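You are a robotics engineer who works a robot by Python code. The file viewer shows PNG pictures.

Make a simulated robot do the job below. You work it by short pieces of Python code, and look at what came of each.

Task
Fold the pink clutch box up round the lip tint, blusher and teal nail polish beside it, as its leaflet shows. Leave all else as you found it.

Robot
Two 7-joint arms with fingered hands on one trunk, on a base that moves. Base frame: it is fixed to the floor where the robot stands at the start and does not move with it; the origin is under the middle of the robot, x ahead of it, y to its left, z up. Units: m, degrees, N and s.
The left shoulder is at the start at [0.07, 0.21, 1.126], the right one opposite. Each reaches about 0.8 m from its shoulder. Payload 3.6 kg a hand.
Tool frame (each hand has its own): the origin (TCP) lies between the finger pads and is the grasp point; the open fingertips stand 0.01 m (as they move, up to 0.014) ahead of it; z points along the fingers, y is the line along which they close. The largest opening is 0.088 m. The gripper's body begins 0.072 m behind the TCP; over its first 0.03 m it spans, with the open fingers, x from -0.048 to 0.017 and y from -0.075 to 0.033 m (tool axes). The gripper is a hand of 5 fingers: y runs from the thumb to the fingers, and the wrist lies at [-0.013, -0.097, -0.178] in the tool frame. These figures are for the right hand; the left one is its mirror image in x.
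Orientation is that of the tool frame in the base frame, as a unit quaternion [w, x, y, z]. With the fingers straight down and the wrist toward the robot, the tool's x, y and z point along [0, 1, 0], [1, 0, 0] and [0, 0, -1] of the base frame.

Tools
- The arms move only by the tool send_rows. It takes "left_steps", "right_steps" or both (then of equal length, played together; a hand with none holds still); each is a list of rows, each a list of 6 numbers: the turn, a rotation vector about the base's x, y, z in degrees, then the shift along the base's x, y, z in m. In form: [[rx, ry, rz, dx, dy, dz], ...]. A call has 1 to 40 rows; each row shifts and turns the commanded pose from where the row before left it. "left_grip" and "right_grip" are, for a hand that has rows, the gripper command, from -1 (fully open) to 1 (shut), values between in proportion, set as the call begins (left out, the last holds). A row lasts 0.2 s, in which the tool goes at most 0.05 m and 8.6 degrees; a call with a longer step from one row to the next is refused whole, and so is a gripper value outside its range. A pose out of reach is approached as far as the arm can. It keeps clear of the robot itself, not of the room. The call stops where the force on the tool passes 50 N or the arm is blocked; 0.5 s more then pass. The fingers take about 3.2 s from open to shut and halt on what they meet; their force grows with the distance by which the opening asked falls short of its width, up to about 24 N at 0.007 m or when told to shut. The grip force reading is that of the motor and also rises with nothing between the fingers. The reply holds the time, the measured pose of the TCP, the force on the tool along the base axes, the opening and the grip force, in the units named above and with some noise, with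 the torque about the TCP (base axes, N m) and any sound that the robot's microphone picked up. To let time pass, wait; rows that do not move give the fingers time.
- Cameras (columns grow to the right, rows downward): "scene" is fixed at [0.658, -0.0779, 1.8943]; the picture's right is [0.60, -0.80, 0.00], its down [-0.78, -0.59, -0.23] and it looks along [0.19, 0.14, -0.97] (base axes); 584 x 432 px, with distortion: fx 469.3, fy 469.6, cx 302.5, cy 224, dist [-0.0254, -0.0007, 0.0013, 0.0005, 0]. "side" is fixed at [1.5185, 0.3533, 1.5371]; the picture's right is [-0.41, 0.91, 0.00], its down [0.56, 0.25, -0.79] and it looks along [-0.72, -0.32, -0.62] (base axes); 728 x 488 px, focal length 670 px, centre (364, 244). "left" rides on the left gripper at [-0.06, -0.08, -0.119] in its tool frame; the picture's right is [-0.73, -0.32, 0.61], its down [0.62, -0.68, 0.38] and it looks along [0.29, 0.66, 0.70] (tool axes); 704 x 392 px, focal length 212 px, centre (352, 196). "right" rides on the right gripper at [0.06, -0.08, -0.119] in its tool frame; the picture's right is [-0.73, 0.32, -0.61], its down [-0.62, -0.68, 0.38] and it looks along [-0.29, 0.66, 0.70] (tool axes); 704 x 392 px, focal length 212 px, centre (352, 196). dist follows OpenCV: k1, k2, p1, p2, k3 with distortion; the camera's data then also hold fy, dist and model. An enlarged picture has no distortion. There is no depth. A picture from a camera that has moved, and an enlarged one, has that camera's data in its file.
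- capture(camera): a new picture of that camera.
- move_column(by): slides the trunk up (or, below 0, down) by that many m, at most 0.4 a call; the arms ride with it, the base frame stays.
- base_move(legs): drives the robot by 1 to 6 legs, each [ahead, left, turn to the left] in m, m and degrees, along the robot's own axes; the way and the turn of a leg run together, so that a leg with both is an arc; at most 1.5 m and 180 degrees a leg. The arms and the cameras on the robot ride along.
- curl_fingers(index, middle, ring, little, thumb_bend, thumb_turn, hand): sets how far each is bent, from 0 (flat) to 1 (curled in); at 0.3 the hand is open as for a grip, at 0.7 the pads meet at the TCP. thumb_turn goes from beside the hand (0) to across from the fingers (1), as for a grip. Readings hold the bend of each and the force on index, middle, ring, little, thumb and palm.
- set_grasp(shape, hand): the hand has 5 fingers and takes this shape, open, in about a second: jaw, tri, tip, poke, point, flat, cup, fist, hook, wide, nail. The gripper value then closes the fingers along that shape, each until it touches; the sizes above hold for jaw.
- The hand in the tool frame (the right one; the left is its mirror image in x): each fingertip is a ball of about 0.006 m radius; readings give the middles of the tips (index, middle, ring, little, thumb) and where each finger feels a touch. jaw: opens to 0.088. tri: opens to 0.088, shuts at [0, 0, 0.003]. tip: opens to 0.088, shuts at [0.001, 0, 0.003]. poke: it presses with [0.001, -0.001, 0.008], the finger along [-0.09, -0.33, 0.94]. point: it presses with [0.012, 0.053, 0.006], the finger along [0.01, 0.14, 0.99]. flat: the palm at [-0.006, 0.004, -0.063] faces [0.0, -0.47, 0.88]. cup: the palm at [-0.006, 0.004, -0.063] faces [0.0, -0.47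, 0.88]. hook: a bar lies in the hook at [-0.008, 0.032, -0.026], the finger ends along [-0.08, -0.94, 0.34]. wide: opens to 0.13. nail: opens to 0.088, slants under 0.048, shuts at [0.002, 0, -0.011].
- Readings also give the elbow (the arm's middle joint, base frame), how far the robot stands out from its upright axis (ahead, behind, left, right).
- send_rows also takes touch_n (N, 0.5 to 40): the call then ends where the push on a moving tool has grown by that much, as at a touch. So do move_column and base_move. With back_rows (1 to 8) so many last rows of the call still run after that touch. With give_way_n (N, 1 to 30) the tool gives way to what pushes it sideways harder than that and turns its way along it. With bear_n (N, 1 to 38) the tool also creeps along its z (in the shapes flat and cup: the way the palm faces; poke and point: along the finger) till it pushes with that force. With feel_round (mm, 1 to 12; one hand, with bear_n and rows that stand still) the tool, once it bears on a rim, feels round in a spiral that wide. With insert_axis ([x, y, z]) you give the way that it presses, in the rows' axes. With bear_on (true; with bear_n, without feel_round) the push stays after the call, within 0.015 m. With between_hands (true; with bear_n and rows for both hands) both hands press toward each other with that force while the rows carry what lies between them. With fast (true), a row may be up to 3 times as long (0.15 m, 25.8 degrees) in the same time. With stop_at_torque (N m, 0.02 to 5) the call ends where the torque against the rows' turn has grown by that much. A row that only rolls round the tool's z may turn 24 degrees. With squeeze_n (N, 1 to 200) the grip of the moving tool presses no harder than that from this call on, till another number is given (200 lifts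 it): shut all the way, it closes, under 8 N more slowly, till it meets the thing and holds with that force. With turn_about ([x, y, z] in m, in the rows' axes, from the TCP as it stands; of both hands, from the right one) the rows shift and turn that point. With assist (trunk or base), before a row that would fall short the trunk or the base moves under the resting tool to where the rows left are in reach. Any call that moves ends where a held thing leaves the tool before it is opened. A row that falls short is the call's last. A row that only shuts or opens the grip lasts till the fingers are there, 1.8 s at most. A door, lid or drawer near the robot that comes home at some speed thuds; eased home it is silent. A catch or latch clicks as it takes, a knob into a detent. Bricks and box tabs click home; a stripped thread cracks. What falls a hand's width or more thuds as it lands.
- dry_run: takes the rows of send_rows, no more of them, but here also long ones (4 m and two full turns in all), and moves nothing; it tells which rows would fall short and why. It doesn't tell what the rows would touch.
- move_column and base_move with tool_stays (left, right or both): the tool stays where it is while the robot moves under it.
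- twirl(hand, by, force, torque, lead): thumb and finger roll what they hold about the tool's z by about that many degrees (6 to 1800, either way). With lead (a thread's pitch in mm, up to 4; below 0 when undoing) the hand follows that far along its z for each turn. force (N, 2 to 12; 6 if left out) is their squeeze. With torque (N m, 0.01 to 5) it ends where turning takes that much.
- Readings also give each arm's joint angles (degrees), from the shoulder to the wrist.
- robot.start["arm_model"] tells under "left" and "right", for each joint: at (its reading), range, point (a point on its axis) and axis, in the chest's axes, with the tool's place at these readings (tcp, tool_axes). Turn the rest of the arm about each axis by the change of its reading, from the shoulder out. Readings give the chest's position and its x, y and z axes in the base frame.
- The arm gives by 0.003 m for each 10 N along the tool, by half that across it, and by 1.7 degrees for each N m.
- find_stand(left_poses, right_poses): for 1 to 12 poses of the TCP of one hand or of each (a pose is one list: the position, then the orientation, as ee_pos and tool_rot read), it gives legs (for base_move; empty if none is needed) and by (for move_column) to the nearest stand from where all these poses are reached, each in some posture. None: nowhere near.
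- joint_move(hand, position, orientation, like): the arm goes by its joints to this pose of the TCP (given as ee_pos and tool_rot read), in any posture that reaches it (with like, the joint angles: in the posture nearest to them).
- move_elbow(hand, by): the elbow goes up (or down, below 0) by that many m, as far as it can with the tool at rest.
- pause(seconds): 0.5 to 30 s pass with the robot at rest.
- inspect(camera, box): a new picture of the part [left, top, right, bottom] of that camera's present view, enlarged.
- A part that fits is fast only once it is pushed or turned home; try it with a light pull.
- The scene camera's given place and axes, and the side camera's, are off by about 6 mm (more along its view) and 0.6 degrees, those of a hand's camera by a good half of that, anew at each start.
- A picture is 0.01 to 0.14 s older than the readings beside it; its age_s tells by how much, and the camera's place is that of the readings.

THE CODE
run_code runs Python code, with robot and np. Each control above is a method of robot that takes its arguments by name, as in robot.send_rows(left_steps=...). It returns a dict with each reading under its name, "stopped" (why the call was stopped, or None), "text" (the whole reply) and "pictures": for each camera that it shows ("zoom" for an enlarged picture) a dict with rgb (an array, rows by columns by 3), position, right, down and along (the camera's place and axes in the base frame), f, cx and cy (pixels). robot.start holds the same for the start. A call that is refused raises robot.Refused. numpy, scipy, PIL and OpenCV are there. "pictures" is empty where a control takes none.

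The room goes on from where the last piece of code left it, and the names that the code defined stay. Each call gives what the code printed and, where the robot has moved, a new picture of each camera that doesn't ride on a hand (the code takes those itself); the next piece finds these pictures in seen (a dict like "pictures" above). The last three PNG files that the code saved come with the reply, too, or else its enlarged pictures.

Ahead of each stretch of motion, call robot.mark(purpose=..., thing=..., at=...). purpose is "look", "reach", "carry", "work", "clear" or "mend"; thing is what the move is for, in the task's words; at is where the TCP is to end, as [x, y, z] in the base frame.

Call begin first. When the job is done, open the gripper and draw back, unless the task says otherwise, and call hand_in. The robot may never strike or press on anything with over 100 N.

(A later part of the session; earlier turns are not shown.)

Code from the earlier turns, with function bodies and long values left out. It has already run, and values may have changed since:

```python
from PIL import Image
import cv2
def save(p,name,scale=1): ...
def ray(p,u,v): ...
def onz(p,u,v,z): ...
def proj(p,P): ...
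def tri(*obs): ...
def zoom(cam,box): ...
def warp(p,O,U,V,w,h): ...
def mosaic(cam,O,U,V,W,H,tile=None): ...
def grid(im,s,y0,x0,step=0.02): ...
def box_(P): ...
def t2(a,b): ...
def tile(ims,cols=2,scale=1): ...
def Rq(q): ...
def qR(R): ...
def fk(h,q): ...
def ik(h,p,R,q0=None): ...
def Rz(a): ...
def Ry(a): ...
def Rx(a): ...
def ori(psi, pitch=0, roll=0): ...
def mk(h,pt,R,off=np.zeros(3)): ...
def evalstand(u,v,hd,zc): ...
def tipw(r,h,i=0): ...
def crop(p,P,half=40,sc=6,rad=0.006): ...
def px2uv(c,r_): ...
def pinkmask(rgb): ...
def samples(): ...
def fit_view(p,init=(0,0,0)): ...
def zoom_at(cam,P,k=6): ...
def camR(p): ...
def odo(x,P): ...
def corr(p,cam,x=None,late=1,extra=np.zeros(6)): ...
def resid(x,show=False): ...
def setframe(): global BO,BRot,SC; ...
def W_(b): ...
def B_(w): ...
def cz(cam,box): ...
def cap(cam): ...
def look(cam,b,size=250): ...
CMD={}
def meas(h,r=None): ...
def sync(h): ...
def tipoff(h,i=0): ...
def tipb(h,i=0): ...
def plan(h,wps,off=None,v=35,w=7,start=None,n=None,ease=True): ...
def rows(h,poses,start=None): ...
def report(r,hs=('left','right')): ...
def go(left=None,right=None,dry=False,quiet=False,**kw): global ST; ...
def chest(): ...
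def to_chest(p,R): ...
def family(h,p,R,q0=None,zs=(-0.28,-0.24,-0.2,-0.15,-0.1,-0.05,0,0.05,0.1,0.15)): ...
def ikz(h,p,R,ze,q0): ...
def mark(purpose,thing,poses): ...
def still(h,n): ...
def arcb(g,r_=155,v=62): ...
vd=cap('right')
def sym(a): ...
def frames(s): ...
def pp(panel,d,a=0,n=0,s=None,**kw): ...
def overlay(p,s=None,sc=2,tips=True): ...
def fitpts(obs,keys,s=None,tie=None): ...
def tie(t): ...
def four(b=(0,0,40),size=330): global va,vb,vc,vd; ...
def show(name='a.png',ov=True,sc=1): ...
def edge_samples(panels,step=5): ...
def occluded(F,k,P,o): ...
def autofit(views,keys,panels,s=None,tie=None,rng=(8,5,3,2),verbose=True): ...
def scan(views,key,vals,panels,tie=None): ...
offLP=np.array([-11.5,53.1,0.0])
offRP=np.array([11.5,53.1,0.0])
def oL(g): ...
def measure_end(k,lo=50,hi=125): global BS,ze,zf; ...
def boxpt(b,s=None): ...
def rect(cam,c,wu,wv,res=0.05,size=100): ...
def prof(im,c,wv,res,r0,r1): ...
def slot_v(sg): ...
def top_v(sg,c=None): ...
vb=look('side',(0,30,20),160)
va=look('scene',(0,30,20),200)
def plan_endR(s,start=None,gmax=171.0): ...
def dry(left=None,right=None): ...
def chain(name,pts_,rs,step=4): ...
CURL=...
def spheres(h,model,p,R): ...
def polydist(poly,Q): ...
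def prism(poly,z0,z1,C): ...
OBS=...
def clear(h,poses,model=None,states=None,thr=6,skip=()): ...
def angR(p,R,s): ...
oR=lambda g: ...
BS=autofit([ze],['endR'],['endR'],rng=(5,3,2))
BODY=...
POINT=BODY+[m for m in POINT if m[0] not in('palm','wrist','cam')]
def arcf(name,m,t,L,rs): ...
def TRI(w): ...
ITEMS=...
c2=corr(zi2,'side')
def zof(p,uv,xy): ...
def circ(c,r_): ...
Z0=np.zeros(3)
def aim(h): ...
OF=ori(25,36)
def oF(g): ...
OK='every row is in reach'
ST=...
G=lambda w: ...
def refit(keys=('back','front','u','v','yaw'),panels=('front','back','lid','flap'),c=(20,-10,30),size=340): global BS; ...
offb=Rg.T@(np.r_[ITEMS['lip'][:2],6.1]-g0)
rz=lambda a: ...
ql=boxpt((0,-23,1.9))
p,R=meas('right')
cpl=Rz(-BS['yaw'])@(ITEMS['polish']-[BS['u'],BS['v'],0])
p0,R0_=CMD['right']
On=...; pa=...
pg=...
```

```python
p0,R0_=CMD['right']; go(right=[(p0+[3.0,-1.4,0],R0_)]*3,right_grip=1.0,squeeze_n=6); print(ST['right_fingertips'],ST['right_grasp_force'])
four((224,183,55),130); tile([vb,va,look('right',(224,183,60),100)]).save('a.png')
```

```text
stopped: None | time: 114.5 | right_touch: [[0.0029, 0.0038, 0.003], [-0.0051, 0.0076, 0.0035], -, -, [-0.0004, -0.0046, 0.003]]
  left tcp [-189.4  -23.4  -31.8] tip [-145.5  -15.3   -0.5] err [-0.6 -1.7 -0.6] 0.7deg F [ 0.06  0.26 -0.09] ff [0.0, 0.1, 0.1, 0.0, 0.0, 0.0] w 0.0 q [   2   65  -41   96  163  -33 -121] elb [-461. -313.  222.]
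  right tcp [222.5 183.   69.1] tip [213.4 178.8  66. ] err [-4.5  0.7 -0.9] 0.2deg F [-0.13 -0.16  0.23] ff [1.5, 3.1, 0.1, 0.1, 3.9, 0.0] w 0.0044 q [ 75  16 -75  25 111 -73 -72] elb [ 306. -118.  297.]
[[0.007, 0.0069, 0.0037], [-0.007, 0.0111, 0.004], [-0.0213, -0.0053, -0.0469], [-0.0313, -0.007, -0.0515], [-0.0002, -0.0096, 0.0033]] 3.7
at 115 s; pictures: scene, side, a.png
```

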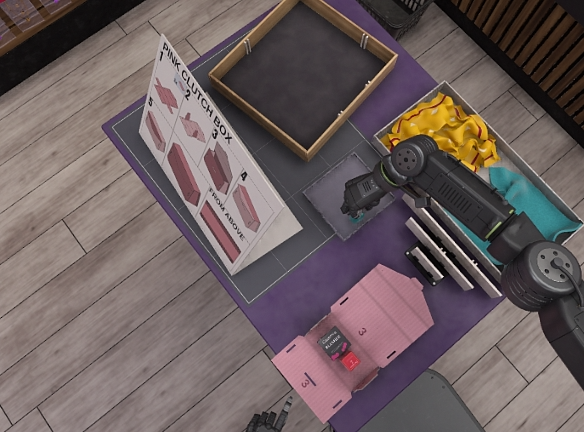

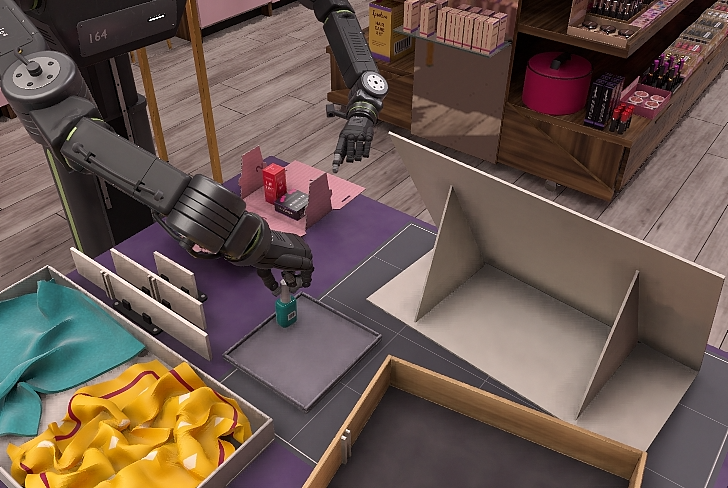

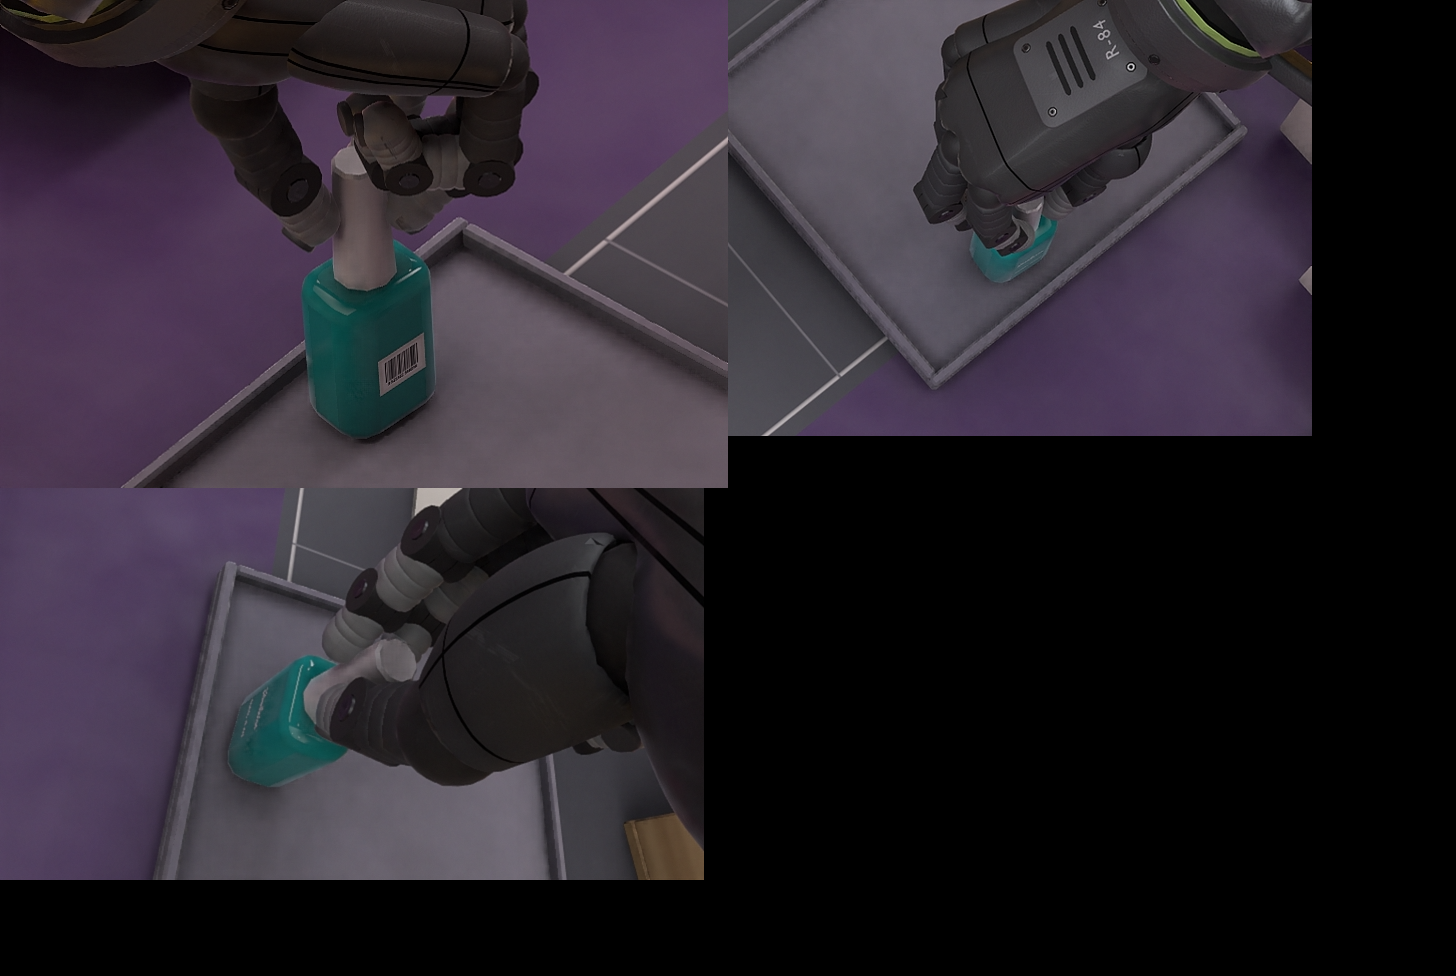

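```python
OBS.pop('cap');OBS.pop('bottle')
ERR=meas('right')[0]-CMD['right'][0]; CMD['right']=(CMD['right'][0]+[-4.0,1.1,0],CMD['right'][1])
g0,Rg=CMD['right']; gm=meas('right')[0]
offb=Rg.T@(np.r_[ITEMS['polish'][:2],6.1]-gm); rz=lambda a:Rz(a-158)@Rg
LOADN=[('load',offb+Rg.T@(Rz(-5)@[x,y,z]),5.) for x in(-8.5,0,8.5) for y in(-6,6) for z in np.linspace(5,35,7)]
qn=boxpt((0,-53,1.9))
pc=plan('right',[(g0+Rg@offb+[0,0,28],None),((190,135,70),rz(160)),((70,-30,84),rz(166)),(qn+[8,1,82],rz(168)),(qn+[0,0,70],None)],off=offb,v=30)
pd=plan('right',[(qn+[0,0,6],None)],off=offb,v=12,start=pc[-1])
d_=dry(right=pc+pd); cl=clear('right',pc+pd,TRI(10)+LOADN,thr=12); print(len(pc),d_,cl)
if d_==OK and min(v[0] for v in cl.values())>2.5:
    mark('carry','teal nail polish',[(qn-rz(168)@offb,0)]); go(right=pc+[pc[-1]])
    four(qn+[0,0,80],170); p,R=meas('right'); print(p+R@offb-qn)
    def dots(p,P,sc=1):
        im=overlay(p,sc=sc,tips=False)
        for q in P: cv2.drawMarker(im,tuple((proj(p,W_(q))*sc).astype(int).tolist()),(255,255,0),0,9)
        return im
    P=[p+R@offb+[0,0,z] for z in(0,40,74.3)]
    tile([dots(va,P),dots(vb,P),dots(look('left',qn+[0,0,80],150),P),dots(look('right',qn+[0,0,80],130),P)]).save('a.png')
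```

```text
14 every row is in reach {('load', 'endR'): (7.6, 13), ('load', 'lip'): (6.3, 15), ('thumb', 'endR'): (7.6, 20), ('index', 'endR'): (9.8, 19), ('middle', 'lip'): (1.5, 20), ('load', 'base'): (6.0, 20), ('load', 'table'): (7.9, 20)}
at 115 s; pictures: scene, side
```

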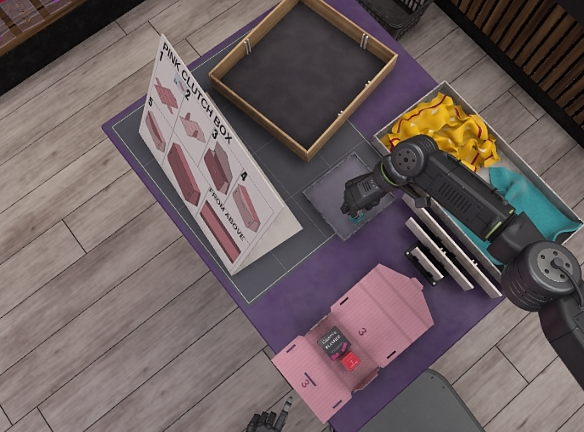

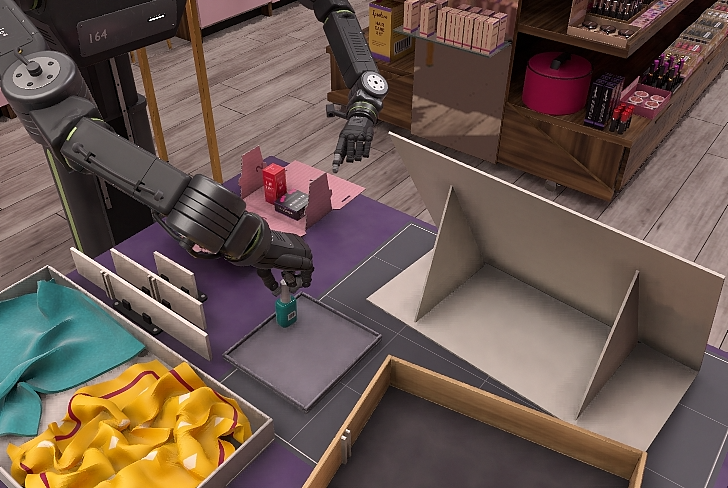

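```python
def TRI(w):
    y=w/2+6
    return BODY+CURL['ring']+CURL['little']+arcf('index',(12,27,-67),(7,y,3.5),75,[8.3,8,7.3,5.8])+arcf('middle',(-6,27,-65),(-7,y,4),79,[8.3,8,7.3,5.8])+chain('thumb',[(4,-30,-88),(2,-37-.1*w,-47),(0,-y-(88-w)*.13,-19),(0,-y,3)],[15,11,8.5,7])
def dots(p,P,sc=1):
    im=overlay(p,sc=sc,tips=False)
    for q in P: cv2.drawMarker(im,tuple((proj(p,W_(q))*sc).astype(int).tolist()),(255,255,0),0,9)
    return im
qn=boxpt((0,-54.5,1.9))
pc=plan('right',[(g0+Rg@offb+[0,0,28],None),((190,135,70),rz(160)),((70,-30,84),rz(172)),(qn+[8,1,82],rz(178)),(qn+[0,0,70],None)],off=offb,v=30)
pd=plan('right',[(qn+[0,0,6],None)],off=offb,v=12,start=pc[-1])
d_=dry(right=pc+pd); cl=clear('right',pc+pd,TRI(8)+LOADN,thr=12); print(len(pc),d_,cl)
if d_==OK and min(v[0] for v in cl.values())>2.5:
    mark('carry','teal nail polish',[(qn-rz(178)@offb,0)]); go(right=pc+[pc[-1]])
    four(qn+[0,0,80],170); p,R=meas('right'); print(p+R@offb-qn)
    P=[p+R@offb+[0,0,z] for z in(0,40,74.3)]
    tile([dots(va,P),dots(vb,P),dots(look('left',qn+[0,0,80],150),P),dots(look('right',qn+[0,0,80],130),P)]).save('a.png')
```

```text
14 every row is in reach {('load', 'endR'): (4.8, 13), ('load', 'lip'): (6.5, 15), ('thumb', 'endR'): (9.3, 18), ('index', 'endR'): (3.0, 19), ('load', 'base'): (6.0, 20), ('middle', 'lip'): (7.2, 20), ('load', 'table'): (7.9, 20)}
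stopped: None | time: 118.8 | right_touch: [[0.0044, 0.0037, 0.0031], [-0.0051, 0.0066, 0.0048], -, -, [-0.0002, -0.0057, 0.0032]]
  left tcp [-189.7  -23.5  -31.9] tip [-145.8  -15.3   -0.6] err [-0.9 -1.8 -0.7] 0.7deg F [-0.18  0.37  0.1 ] ff [0.0, 0.0, 0.1, 0.0, 0.1, 0.1] w 0.0 q [   3   65  -41   96  163  -33 -121] elb [-461. -313.  222.]
  right tcp [  3.2 -68.5 136.1] tip [ -3.3 -76.6 133.6] err [ 2.2 -0.6  1.2] 0.4deg F [-0.38  0.33 -0.8 ] ff [1.7, 6.3, 0.0, 0.0, 6.8, 0.0] w 0.0033 q [ 78  30 -87 112  92 -56 -14] elb [ 376. -147.  312.]
[ 2.2764 -0.2056 71.2072]
at 119 s; pictures: scene, side, a.png
```

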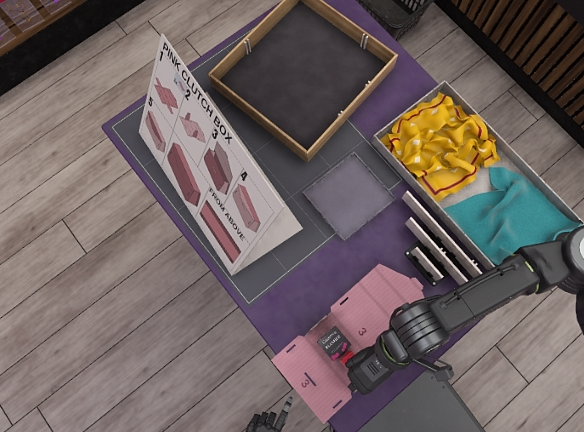

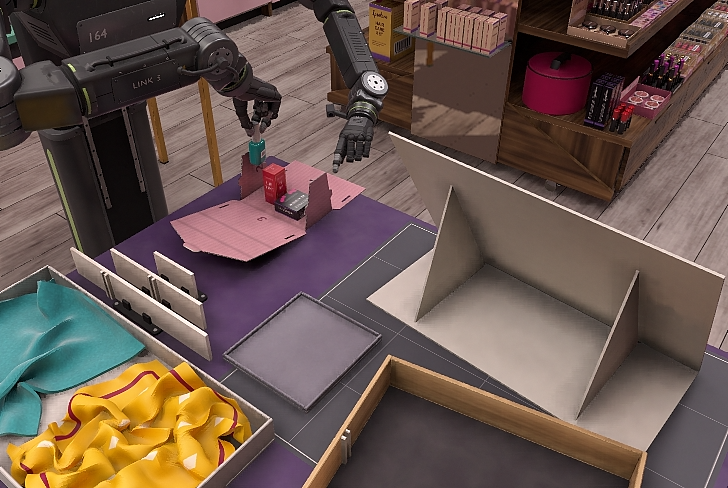

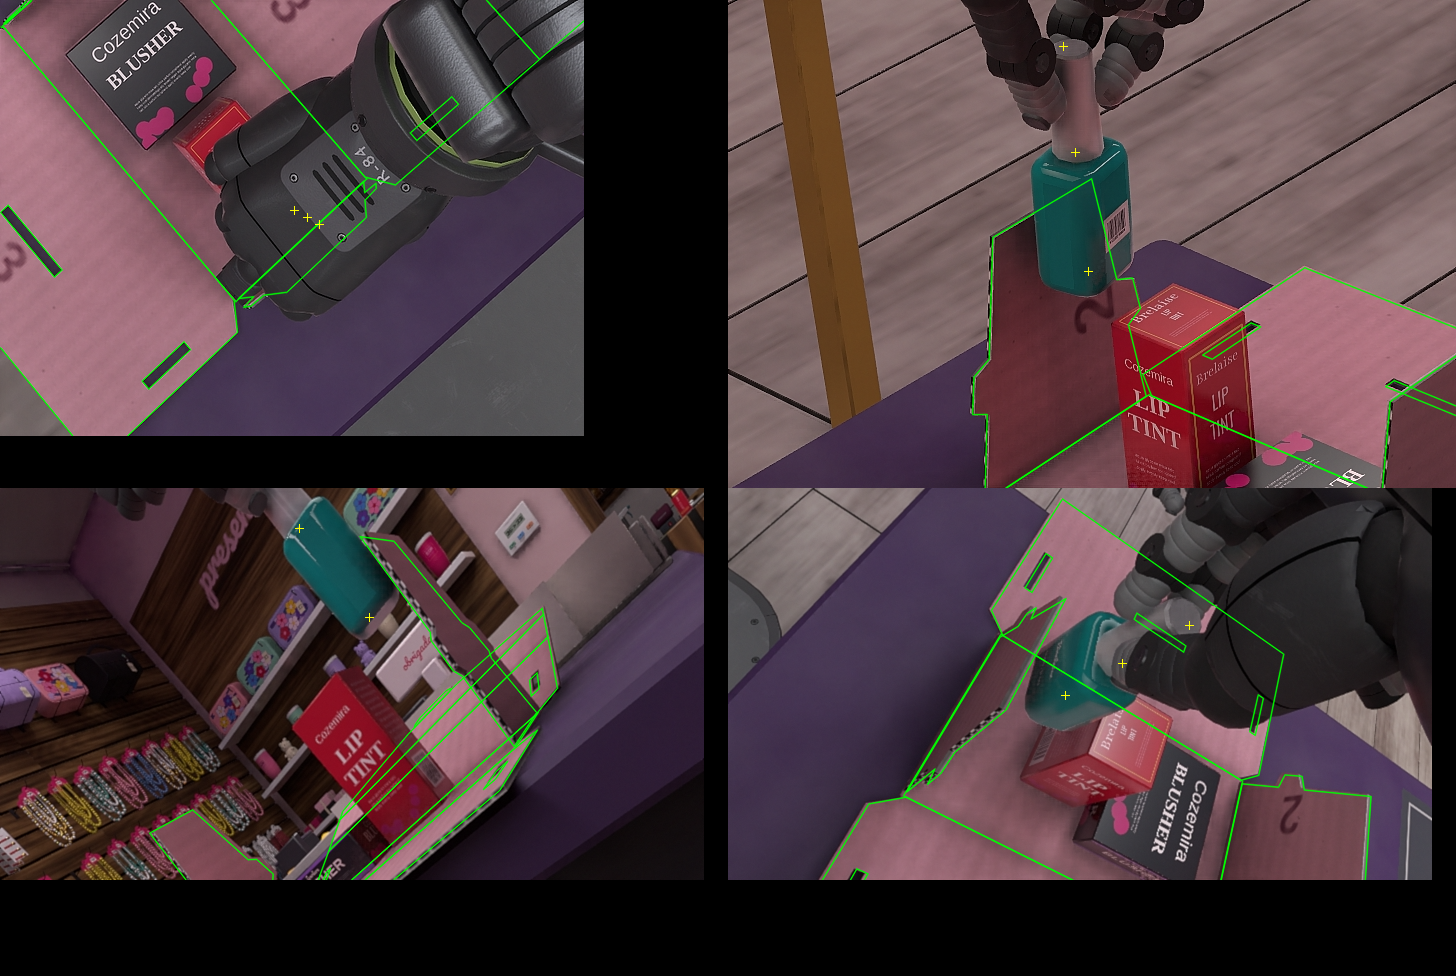

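```python
p0,R0_=CMD['right']; cur=p0+R0_@offb
pd=plan('right',[(cur+[-1.5,1.0,-25],None),(cur+[-1.5,1.0,-65],None)],off=offb,v=12); go(right=pd,quiet=True)
p0,R0_=CMD['right']; go(right=[(p0+[0,0,-2*k],R0_) for k in range(1,6)],touch_n=1.5)
p,R=meas('right'); print(p+R@offb-qn); four(qn+[0,0,50],170); P=[p+R@offb+[0,0,z] for z in(0,40,74.3)]
tile([dots(va,P),dots(vb,P),dots(look('left',qn+[0,0,50],150),P),dots(look('right',qn+[0,0,50],130),P)]).save('a.png')
```

```text
stopped: stopped in row 4 (right hand): the force on the tool changed by as much as was asked; the commanded pose now lies on the row's line, as far along as the tool got | time: 121.8 | right_touch: [[0.0041, 0.0038, 0.0032], [-0.005, 0.0073, 0.004], -, -, [-0.0006, -0.0046, 0.0036]]
  left tcp [-189.7  -23.4  -31.9] tip [-145.9  -15.3   -0.5] err [-0.9 -1.7 -0.7] 0.6deg F [0.52 0.42 0.4 ] ff [0.1, 0.1, 0.0, 0.0, 0.1, 0.1] w 0.0 q [   3   65  -41   96  163  -33 -121] elb [-461. -313.  222.]
  right tcp [  0.5 -67.1  67.9] tip [ -6.8 -74.2  65.9] err [ 1.1 -0.2  8. ] 0.2deg F [-0.03 -0.82  0.5 ] ff [2.4, 6.6, 0.0, 0.1, 7.2, 0.1] w 0.0051 q [ 72  29 -92 108  87 -51 -18] elb [ 371. -150.  281.]
[-0.2615  0.9067  3.0047]
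at 122 s; pictures: scene, side, a.png
```

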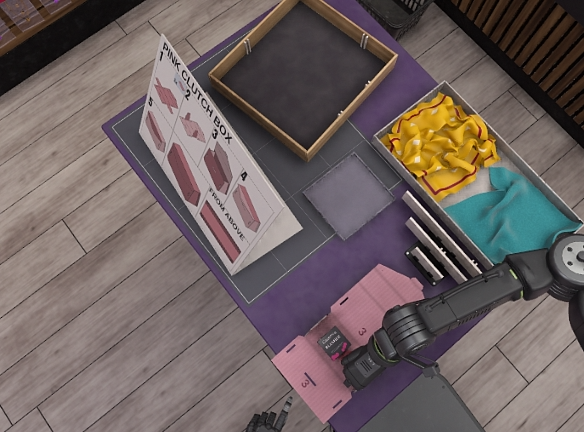

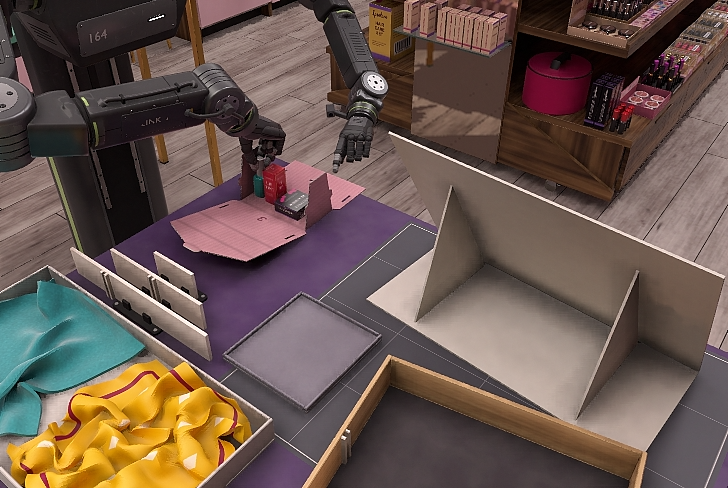

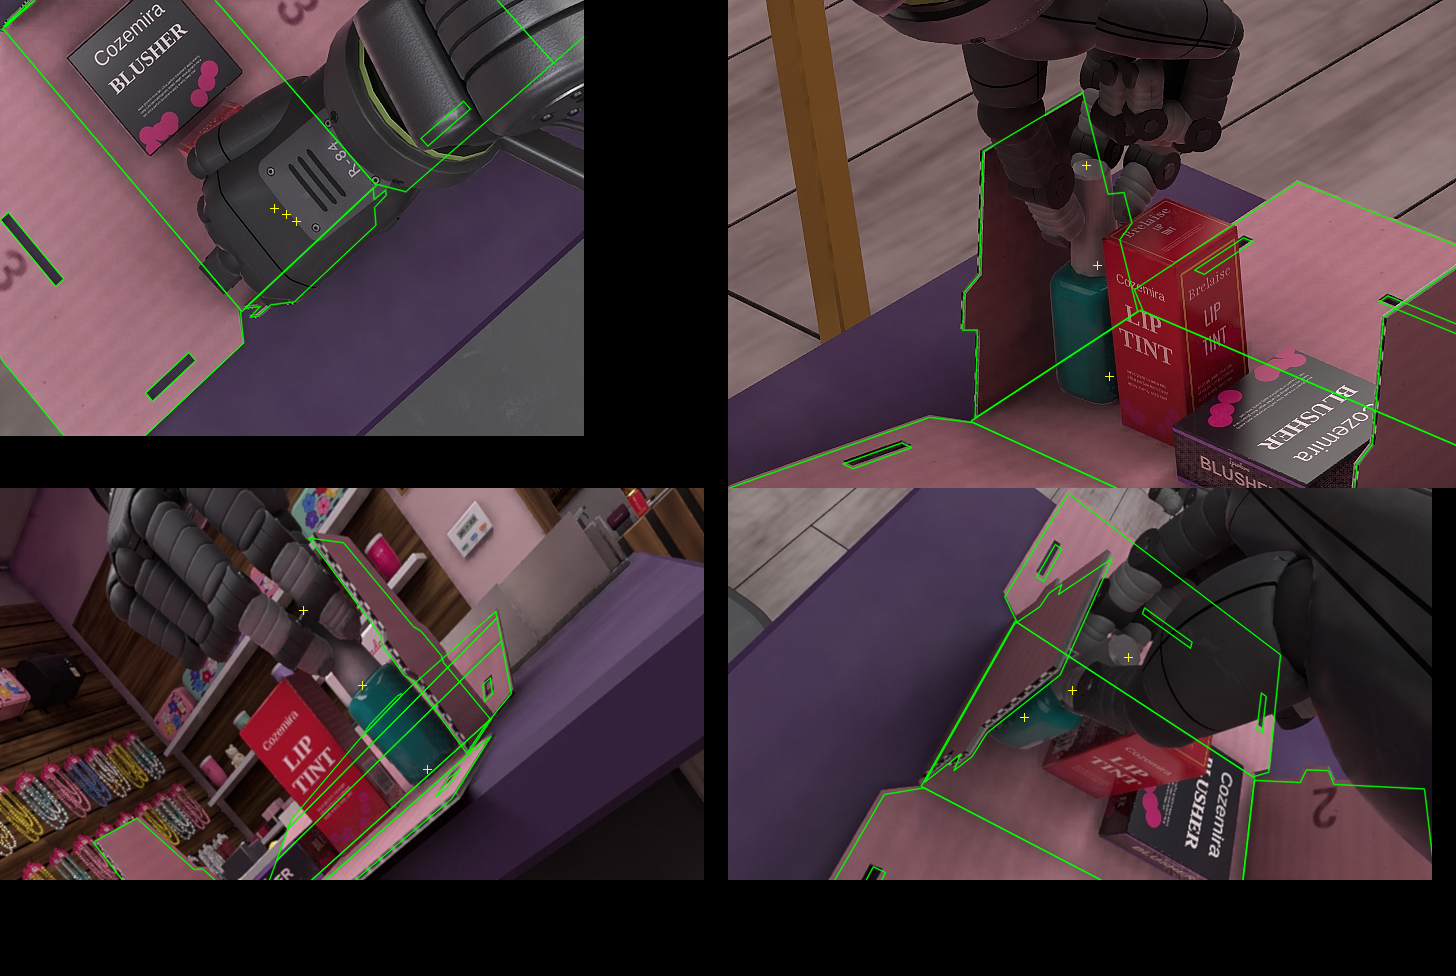

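```python
sync('right'); p0,R0_=CMD['right']
OBS['cap']=(circ(qn,8),0,77); OBS['bottle']=(circ(qn,15),0,43)
OH=ori(184,0); hold=boxpt((-13,9,26.5))
pa=plan('right',[(p0+[0,0,20],None),(p0+[0,2,38],None),(hold-OH@offRP+[0,-10,84],OH),(hold-OH@offRP+[0,0,72],OH)],off=Z0,v=20)
ph=plan('right',[(hold,None)],off=offRP,start=pa[-1],v=14)
print(dry(right=pa+ph),clear('right',pa,TRI(22),thr=8),clear('right',pa[-1:]+ph,POINT,thr=10),clear('right',ph[-1:],POINT,states=[dict(BS,front=100)],thr=12))
mark('clear','teal nail polish',pa); go(right=[(p0+[0,0,-1],R0_)],right_grip=G(22))
if ST['right_width']>0.017:
    go(right=pa); ST=robot.set_grasp(shape='point',hand='right'); report(ST)
    refit(); show(); a3=top_v(1); a4=top_v(-1); print(a3[:2],a4[:2]); Image.fromarray(np.hstack([a3[2],a4[2]])).save('b.png')
```

```text
every row is in reach {('index', 'endR'): (4.8, 0), ('middle', 'cap'): (6.0, 0), ('thumb', 'cap'): (0.4, 0), ('index', 'cap'): (6.4, 0)} {('tip', 'lip'): (9.7, 7), ('index', 'lip'): (8.0, 6), ('little', 'endL'): (6.9, 7), ('thumb', 'lip'): (7.8, 5), ('tip', 'blu'): (0.2, 7), ('palm', 'endL'): (7.9, 7)} {('index', 'front'): (10.5, 0), ('little', 'endL'): (6.9, 0), ('palm', 'endL'): (7.9, 0), ('tip', 'blu'): (0.2, 0), ('thumb', 'lip'): (7.8, 0), ('tip', 'lip'): (9.7, 0), ('index', 'lip'): (8.0, 0)}
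stopped: None | time: 122.6
  left tcp [-189.7  -23.4  -31.9] tip [-145.9  -15.3   -0.5] err [-0.9 -1.7 -0.7] 0.6deg F [ 0.   0.  -1.4] ff [0.0, 0.0, 0.0, 0.0, 0.0, 0.1] w 0.0 q [   3   65  -41   96  163  -33 -121] elb [-461. -313.  222.]
  right tcp [  1.  -67.2  66.8] tip [-10.  -74.1  64.4] err [ 0.4 -0.1 -0.1] 0.1deg F [ 0.5 -0.4 -0.2] ff [0.0, 0.0, 0.0, 0.0, 0.0, 0.1] w 0.0098 q [ 72  29 -92 108  87 -51 -18] elb [ 371. -150.  281.]
at 123 s; pictures: scene, side
```

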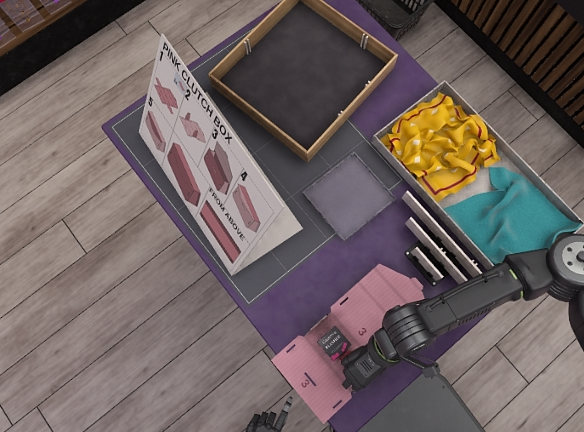

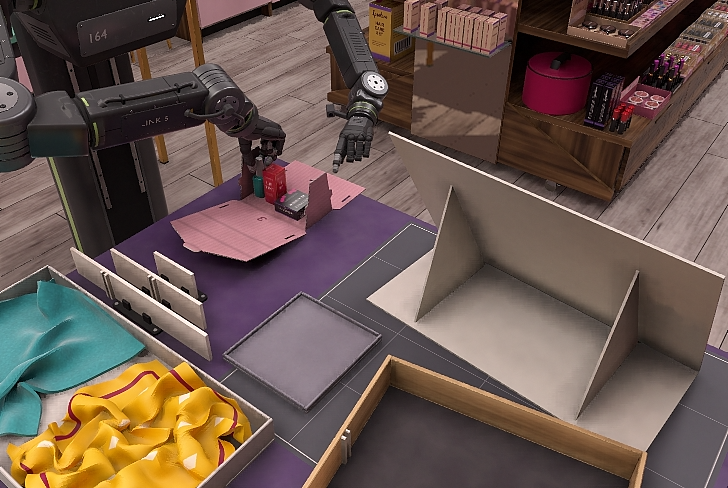

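```python
go(right=pa); ST=robot.set_grasp(shape='point',hand='right'); report(ST)
refit(); show(); a3=top_v(1); a4=top_v(-1); print(a3[:2],a4[:2]); Image.fromarray(np.hstack([a3[2],a4[2]])).save('b.png')
```

```text
stopped: None | time: 125.0
  left tcp [-189.6  -23.5  -31.9] tip [-145.8  -15.3   -0.5] err [-0.8 -1.8 -0.7] 0.6deg F [-0.37 -0.18 -1.  ] ff [0.0, 0.1, 0.0, 0.0, 0.1, 0.0] w 0.0 q [   2   66  -41   96  163  -33 -121] elb [-464. -307.  223.]
  right tcp [42.9 10.9 97.8] tip [26.2  2.5 94.6] err [ 1.4 -0.8 -0.7] 0.4deg F [0.24 0.77 0.4 ] ff [0.0, 0.1, 0.1, 0.1, 0.1, 0.0] w 0.0205 q [ 75  29 -85  94 101 -59 -43] elb [ 373. -146.  294.]
stopped: None | time: 126.6
  left tcp [-189.6  -23.5  -31.8] tip [-145.7  -15.3   -0.5] err [-0.8 -1.8 -0.6] 0.7deg F [0.13 0.34 0.6 ] ff [0.0, 0.0, 0.0, 0.1, 0.0, 0.0] w 0.0 q [   2   66  -41   96  163  -33 -121] elb [-464. -307.  223.]
  right tcp [42.9 10.8 98. ] tip [-9.6 -4.6 97.8] err [ 1.5 -0.9 -0.5] 0.4deg F [ 0.99 -0.3   1.1 ] ff [0.1, 0.0, 0.0, 0.0, 0.1, 0.1] w 0.0001 q [ 75  29 -86  94 101 -59 -43] elb [ 372. -146.  294.]
n {(0, 'front'): 70, (0, 'back'): 36, (0, 'lid'): 18, (0, 'flap'): 10, (1, 'front'): 55, (1, 'back'): 36, (1, 'lid'): 18, (1, 'flap'): 32} med res 0.01
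{'u': 2.3, 'v': -12.5, 'yaw': -0.1, 'tb': 0, 'tf': 0, 'endL': 88.8, 'endR': 91.1, 'front': 0.4, 'back': 13.5, 'lid': 0.3, 'flap': 0, 'tab': 0}
(np.float64(76.05), np.float64(77.0)) (np.float64(-74.65), np.float64(-72.8))
at 127 s; pictures: scene, side, a.png, b.png
```

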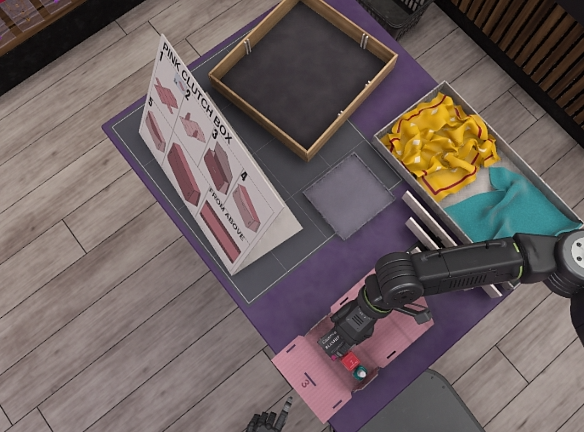

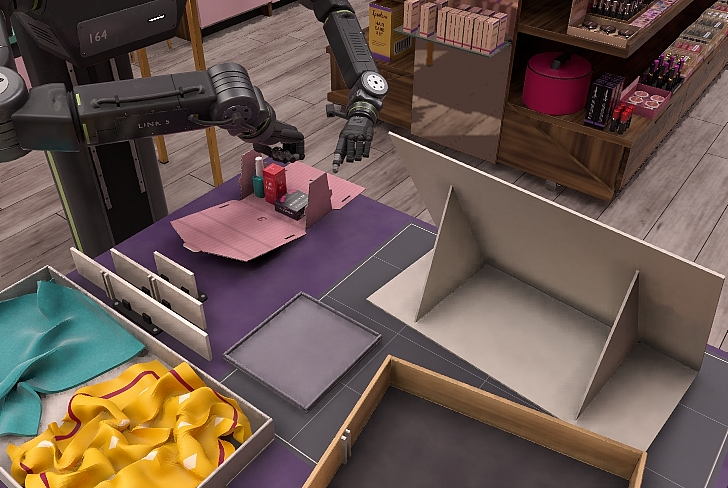

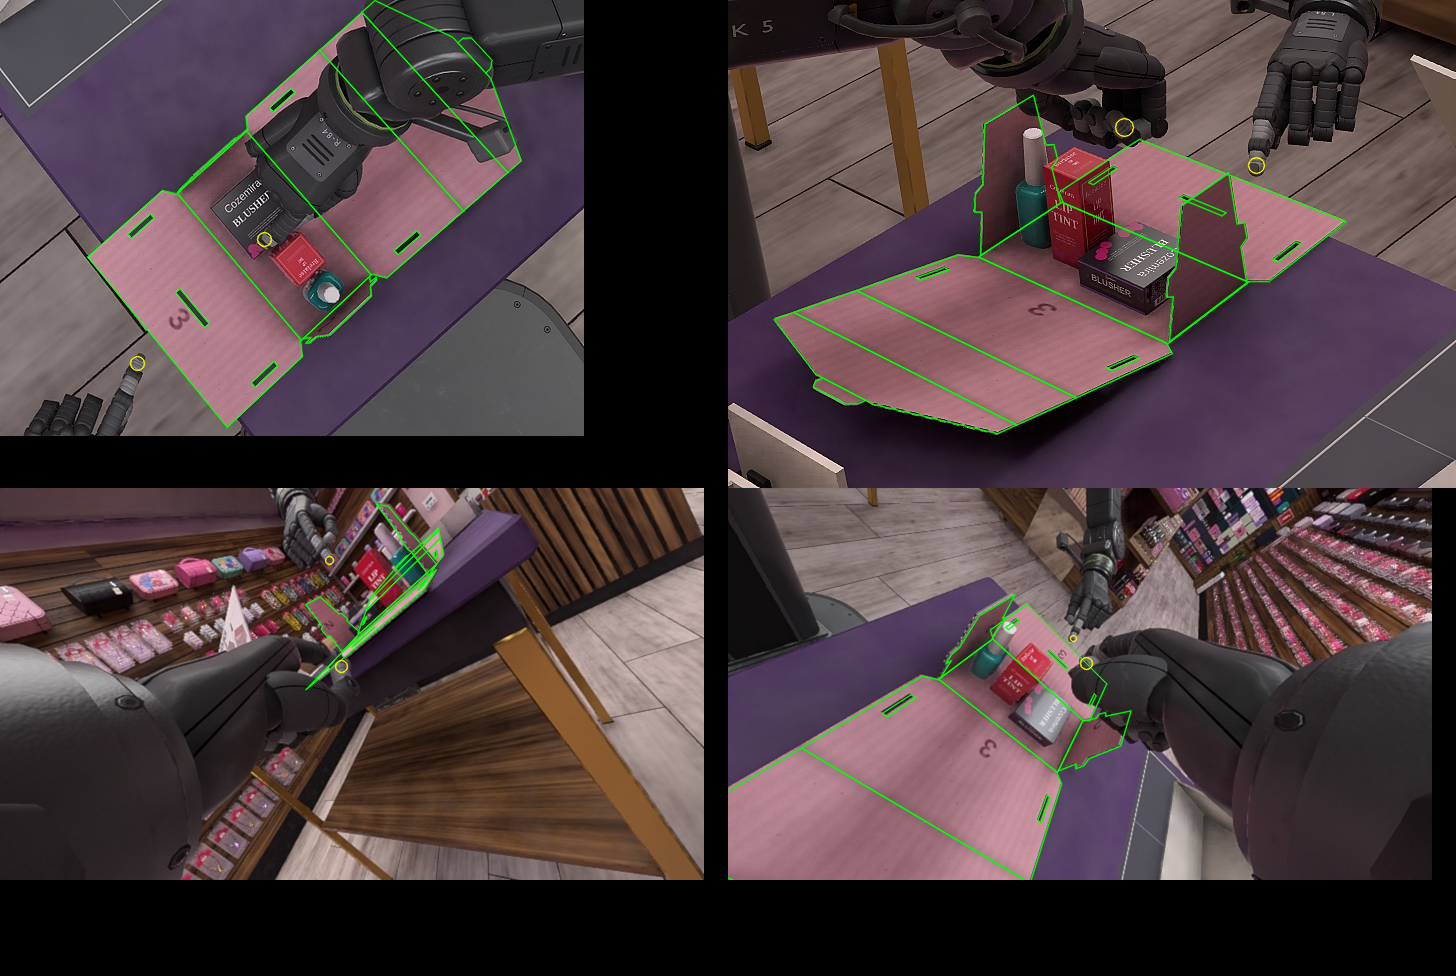

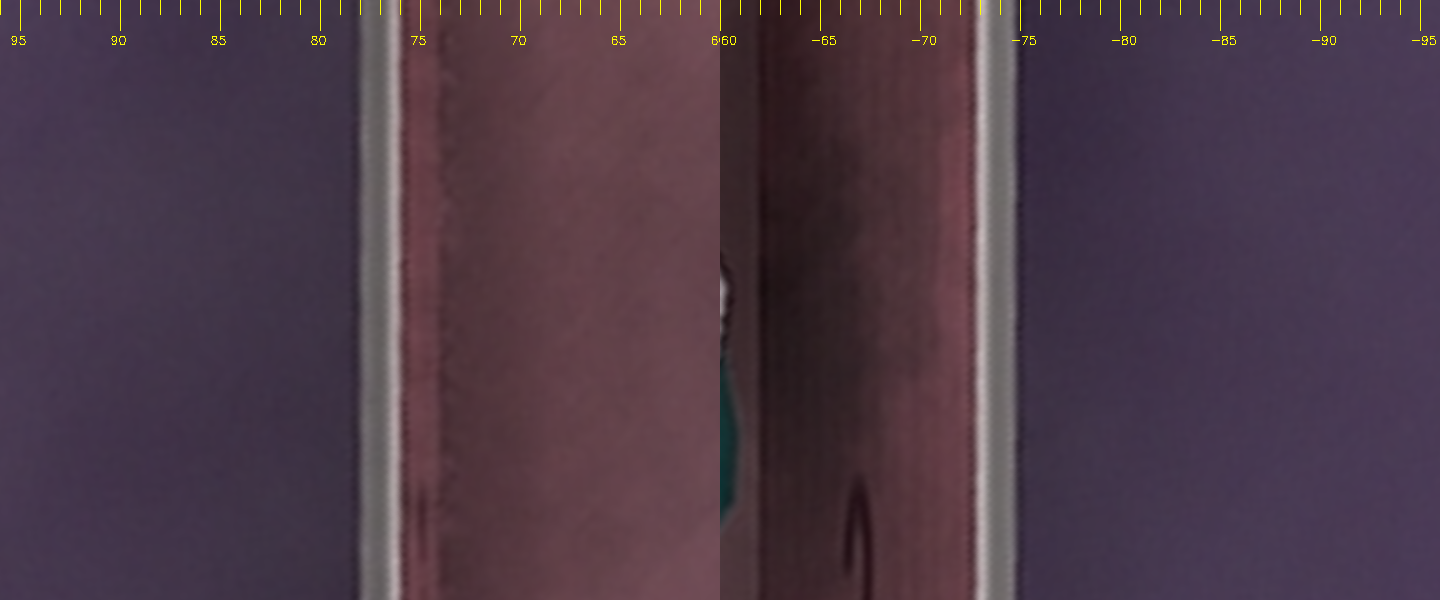

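```python
BS.update(endL=88.6,endR=90.8)
ph=plan('right',[(hold+[-1,0.7,25],None),(hold+[-1,0.7,0.5],None)],off=offRP,v=14); mark('reach','pink clutch box',ph)
go(right=ph,quiet=True); go(right=still('right',3),bear_n=7,bear_on=True)
sync('left'); vL=BS['v']+5; e=pp('front',87.3,-5,0,front=0); print(e)
pf=plan('left',[((-133,vL,-17),OF),((-119,vL,-20),OF),((-118.5,vL,-3),OF)]+[(pp('front',d,-5,-6.8,front=g),oF(g)) for g,d in [(12,79),(25,76),(40,74),(55,73),(70,72),(85,72)]],off=offLP,v=12)
d_=dry(left=pf); print(d_,clear('left',pf,thr=4,skip=[(a,'front') for a in('tip','index')]))
if d_==OK:
    mark('work','front of the pink clutch box',pf); go(left=pf+[pf[-1]])
    four((0,-12,40),260); print(scan([vb,vd],'front',np.arange(70,100,0.5),['front']))
    BS=autofit([va,vb],['front','back','u','v','yaw'],['front','back','lid','flap']); show()
    Image.fromarray(np.hstack([rect('scene',(-35,sg*75,38),40,30) for sg in(1,-1)])).save('b.png')
```

```text
stopped: None | time: 129.5 | right_still pressing with: 7 | right_touch: [[0.0128, 0.0542, 0.0038], -, -, -, -]
  left tcp [-189.3  -23.8  -31.7] tip [-145.4  -15.7   -0.5] err [-0.5 -2.1 -0.5] 0.8deg F [ 0.06 -0.36  0.06] ff [0.0, 0.0, 0.1, 0.1, 0.0, 0.1] w 0.0 q [   3   65  -41   96  163  -33 -121] elb [-461. -311.  219.]
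  right tcp [39.9 10.4 24.1] tip [-12.3  -5.5  24.6] err [-0.5 -2.1 -2.9] 0.9deg F [1.33 0.33 3.88] ff [6.6, 0.0, 0.0, 0.1, 0.1, 0.0] w 0.0 q [ 67  27 -87  87  98 -54 -50] elb [ 362. -154.  255.]
[-123.0087   -7.1881    0.95  ]
every row is in reach {('tip', 'table'): (2.4, 4)}
stopped: None | time: 133.3 | left_touch: [[-0.0162, 0.0598, 0.0027], -, -, -, -] | right_still pressing with: 7 | right_touch: [[0.0128, 0.0556, 0.0039], -, -, -, -]
  left tcp [-87.7  -5.9  34.5] tip [-49.3  -6.9  74.1] err [-0.   1.   0.3] 0.2deg F [-0.21 -0.45 -0.3 ] ff [0.9, 0.0, 0.1, 0.0, 0.0, 0.1] w 0.0 q [  7  52 -33 101 140 -38 -99] elb [-420. -296.  165.]
  right tcp [40.1 10.7 25.1] tip [-12.1  -5.2  25.8] err [0.1 0.3 1. ] 0.2deg F [-0.99 -0.62  5.9 ] ff [6.4, 0.0, 0.0, 0.0, 0.1, 0.0] w 0.0805 q [ 67  27 -87  87  98 -54 -50] elb [ 362. -154.  255.]
87.5
n {(0, 'front'): 28, (0, 'back'): 30, (0, 'lid'): 6, (1, 'front'): 30, (1, 'back'): 35, (1, 'lid'): 2} med res 0.15
{'u': 2.6, 'v': -12.4, 'yaw': -0.1, 'tb': 0, 'tf': 0, 'endL': 88.6, 'endR': 90.8, 'front': 86.6, 'back': 13.7, 'lid': 0.3, 'flap': 0, 'tab': 0}
at 133 s; pictures: scene, side, a.png, b.png
```

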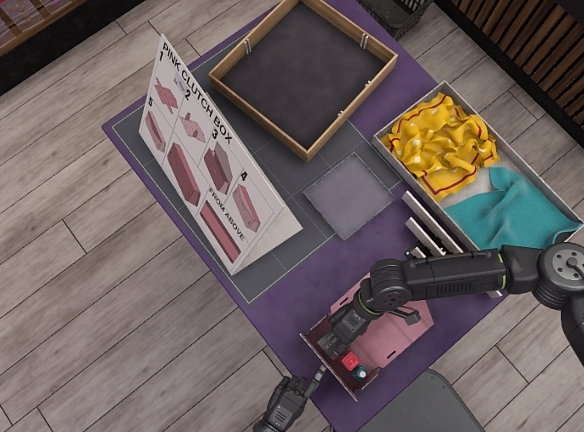

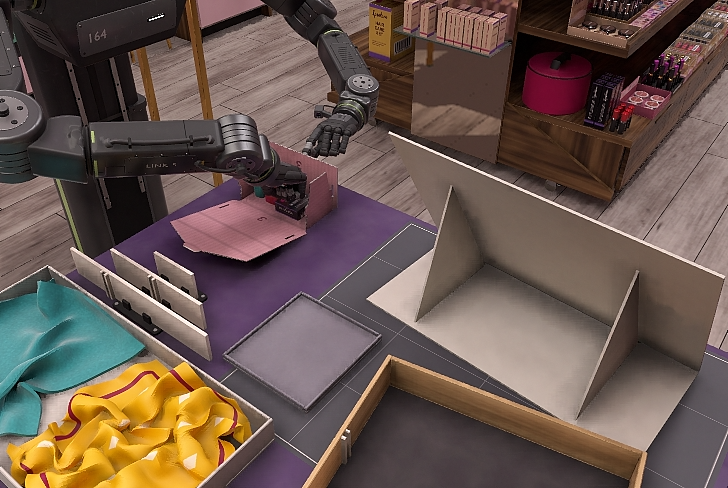

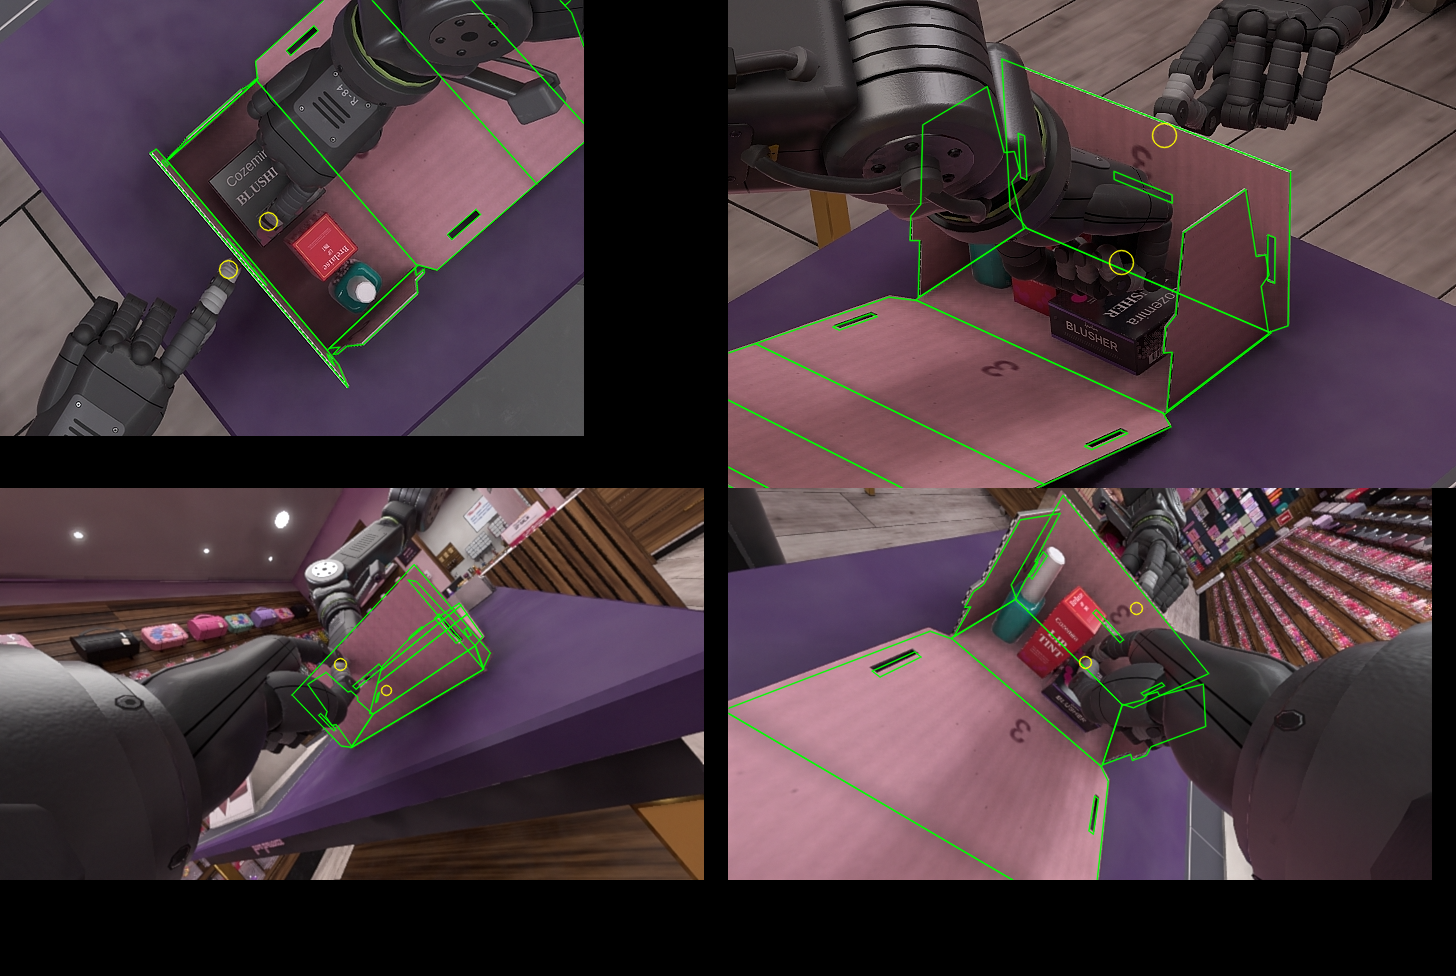

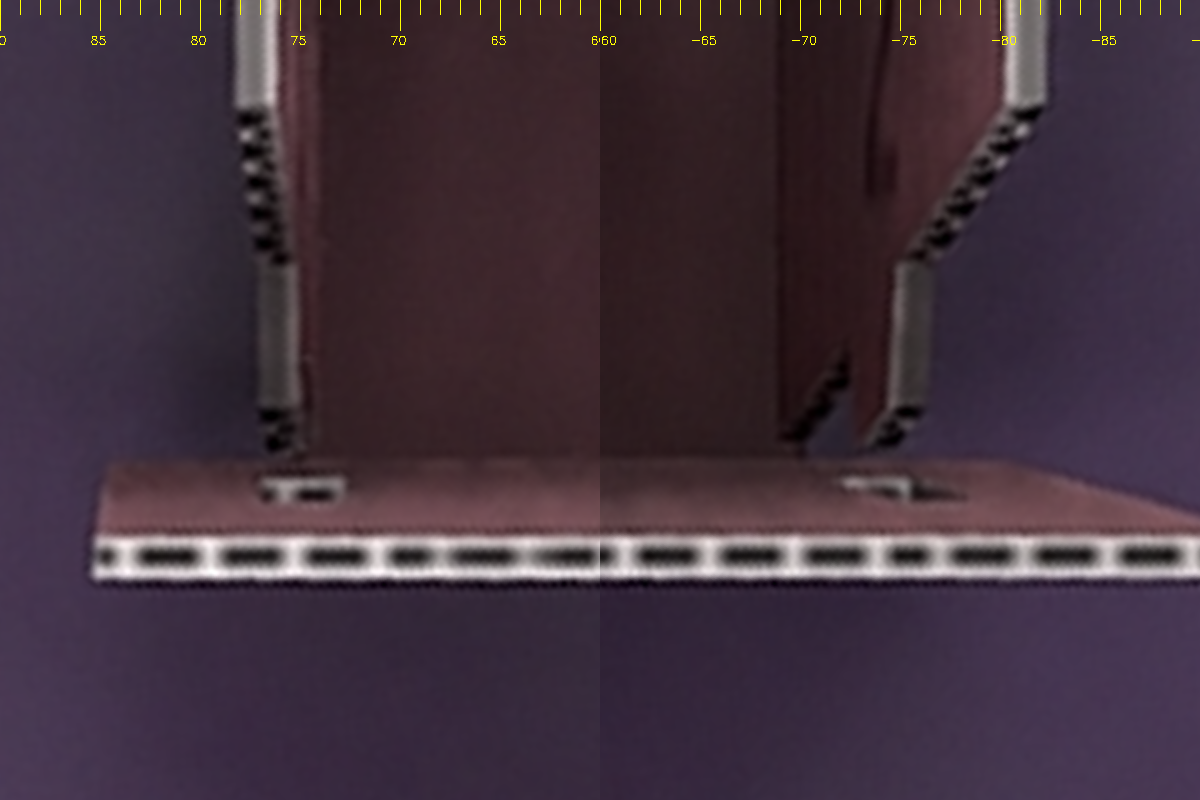

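```python
p0,R0_=CMD['left']
pf=[(p0+[3*k,0,-0.02*k*k*0],R0_) for k in range(1,8)]; mark('work','front of the pink clutch box',pf)
r=go(left=pf,touch_n=3.0)
def frontlook():
    global BS
    four((0,-12,40),260); print(scan([va,vb],'front',np.arange(70,105,0.5),['front']))
    BS=autofit([va,vb],['front','back','u','v','yaw'],['front','back','lid','flap']); show()
    tile([np.hstack([rect('scene',(-30,sg*75,38),30,25,res=0.07) for sg in(1,-1)]),look('side',pp('front',40,-75),70),look('left',pp('front',40,75),70),look('right',pp('front',40,75),90)]).save('b.png')
frontlook()
```

```text
stopped: stopped in row 7 (left hand): the force on the tool changed by as much as was asked; the commanded pose now lies on the row's line, as far along as the tool got | time: 135.2 | right_still pressing with: 7 | right_touch: [[0.0136, 0.0554, 0.0045], -, -, -, -] | heard: click, click
  left tcp [-73.2  -4.4  32.9] tip [-35.5  -4.6  70. ] err [-6.5  2.5 -1.3] 0.2deg F [-0.65  0.17  0.3 ] ff [0.0, 0.0, 0.0, 0.1, 0.0, 0.0] w 0.0804 q [  8  50 -34 101 138 -37 -98] elb [-414. -292.  161.]
  right tcp [40.2 10.6 25.5] tip [-10.9  -3.6  26.2] err [0.3 0.3 1.4] 0.2deg F [-0.36  0.23  7.7 ] ff [7.2, 0.0, 0.0, 0.1, 0.0, 0.0] w 0.0805 q [ 67  27 -87  87  98 -54 -50] elb [ 362. -154.  255.]
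98.0
n {(0, 'front'): 66, (0, 'back'): 30, (0, 'lid'): 6, (1, 'front'): 21, (1, 'back'): 35, (1, 'lid'): 1} med res 0.23
{'u': 3.4, 'v': -12.2, 'yaw': -0.2, 'tb': 0, 'tf': 0, 'endL': 88.6, 'endR': 90.8, 'front': 98.1, 'back': 13.7, 'lid': 0.3, 'flap': 0, 'tab': 0}
at 135 s; pictures: scene, side, a.png, b.png
```

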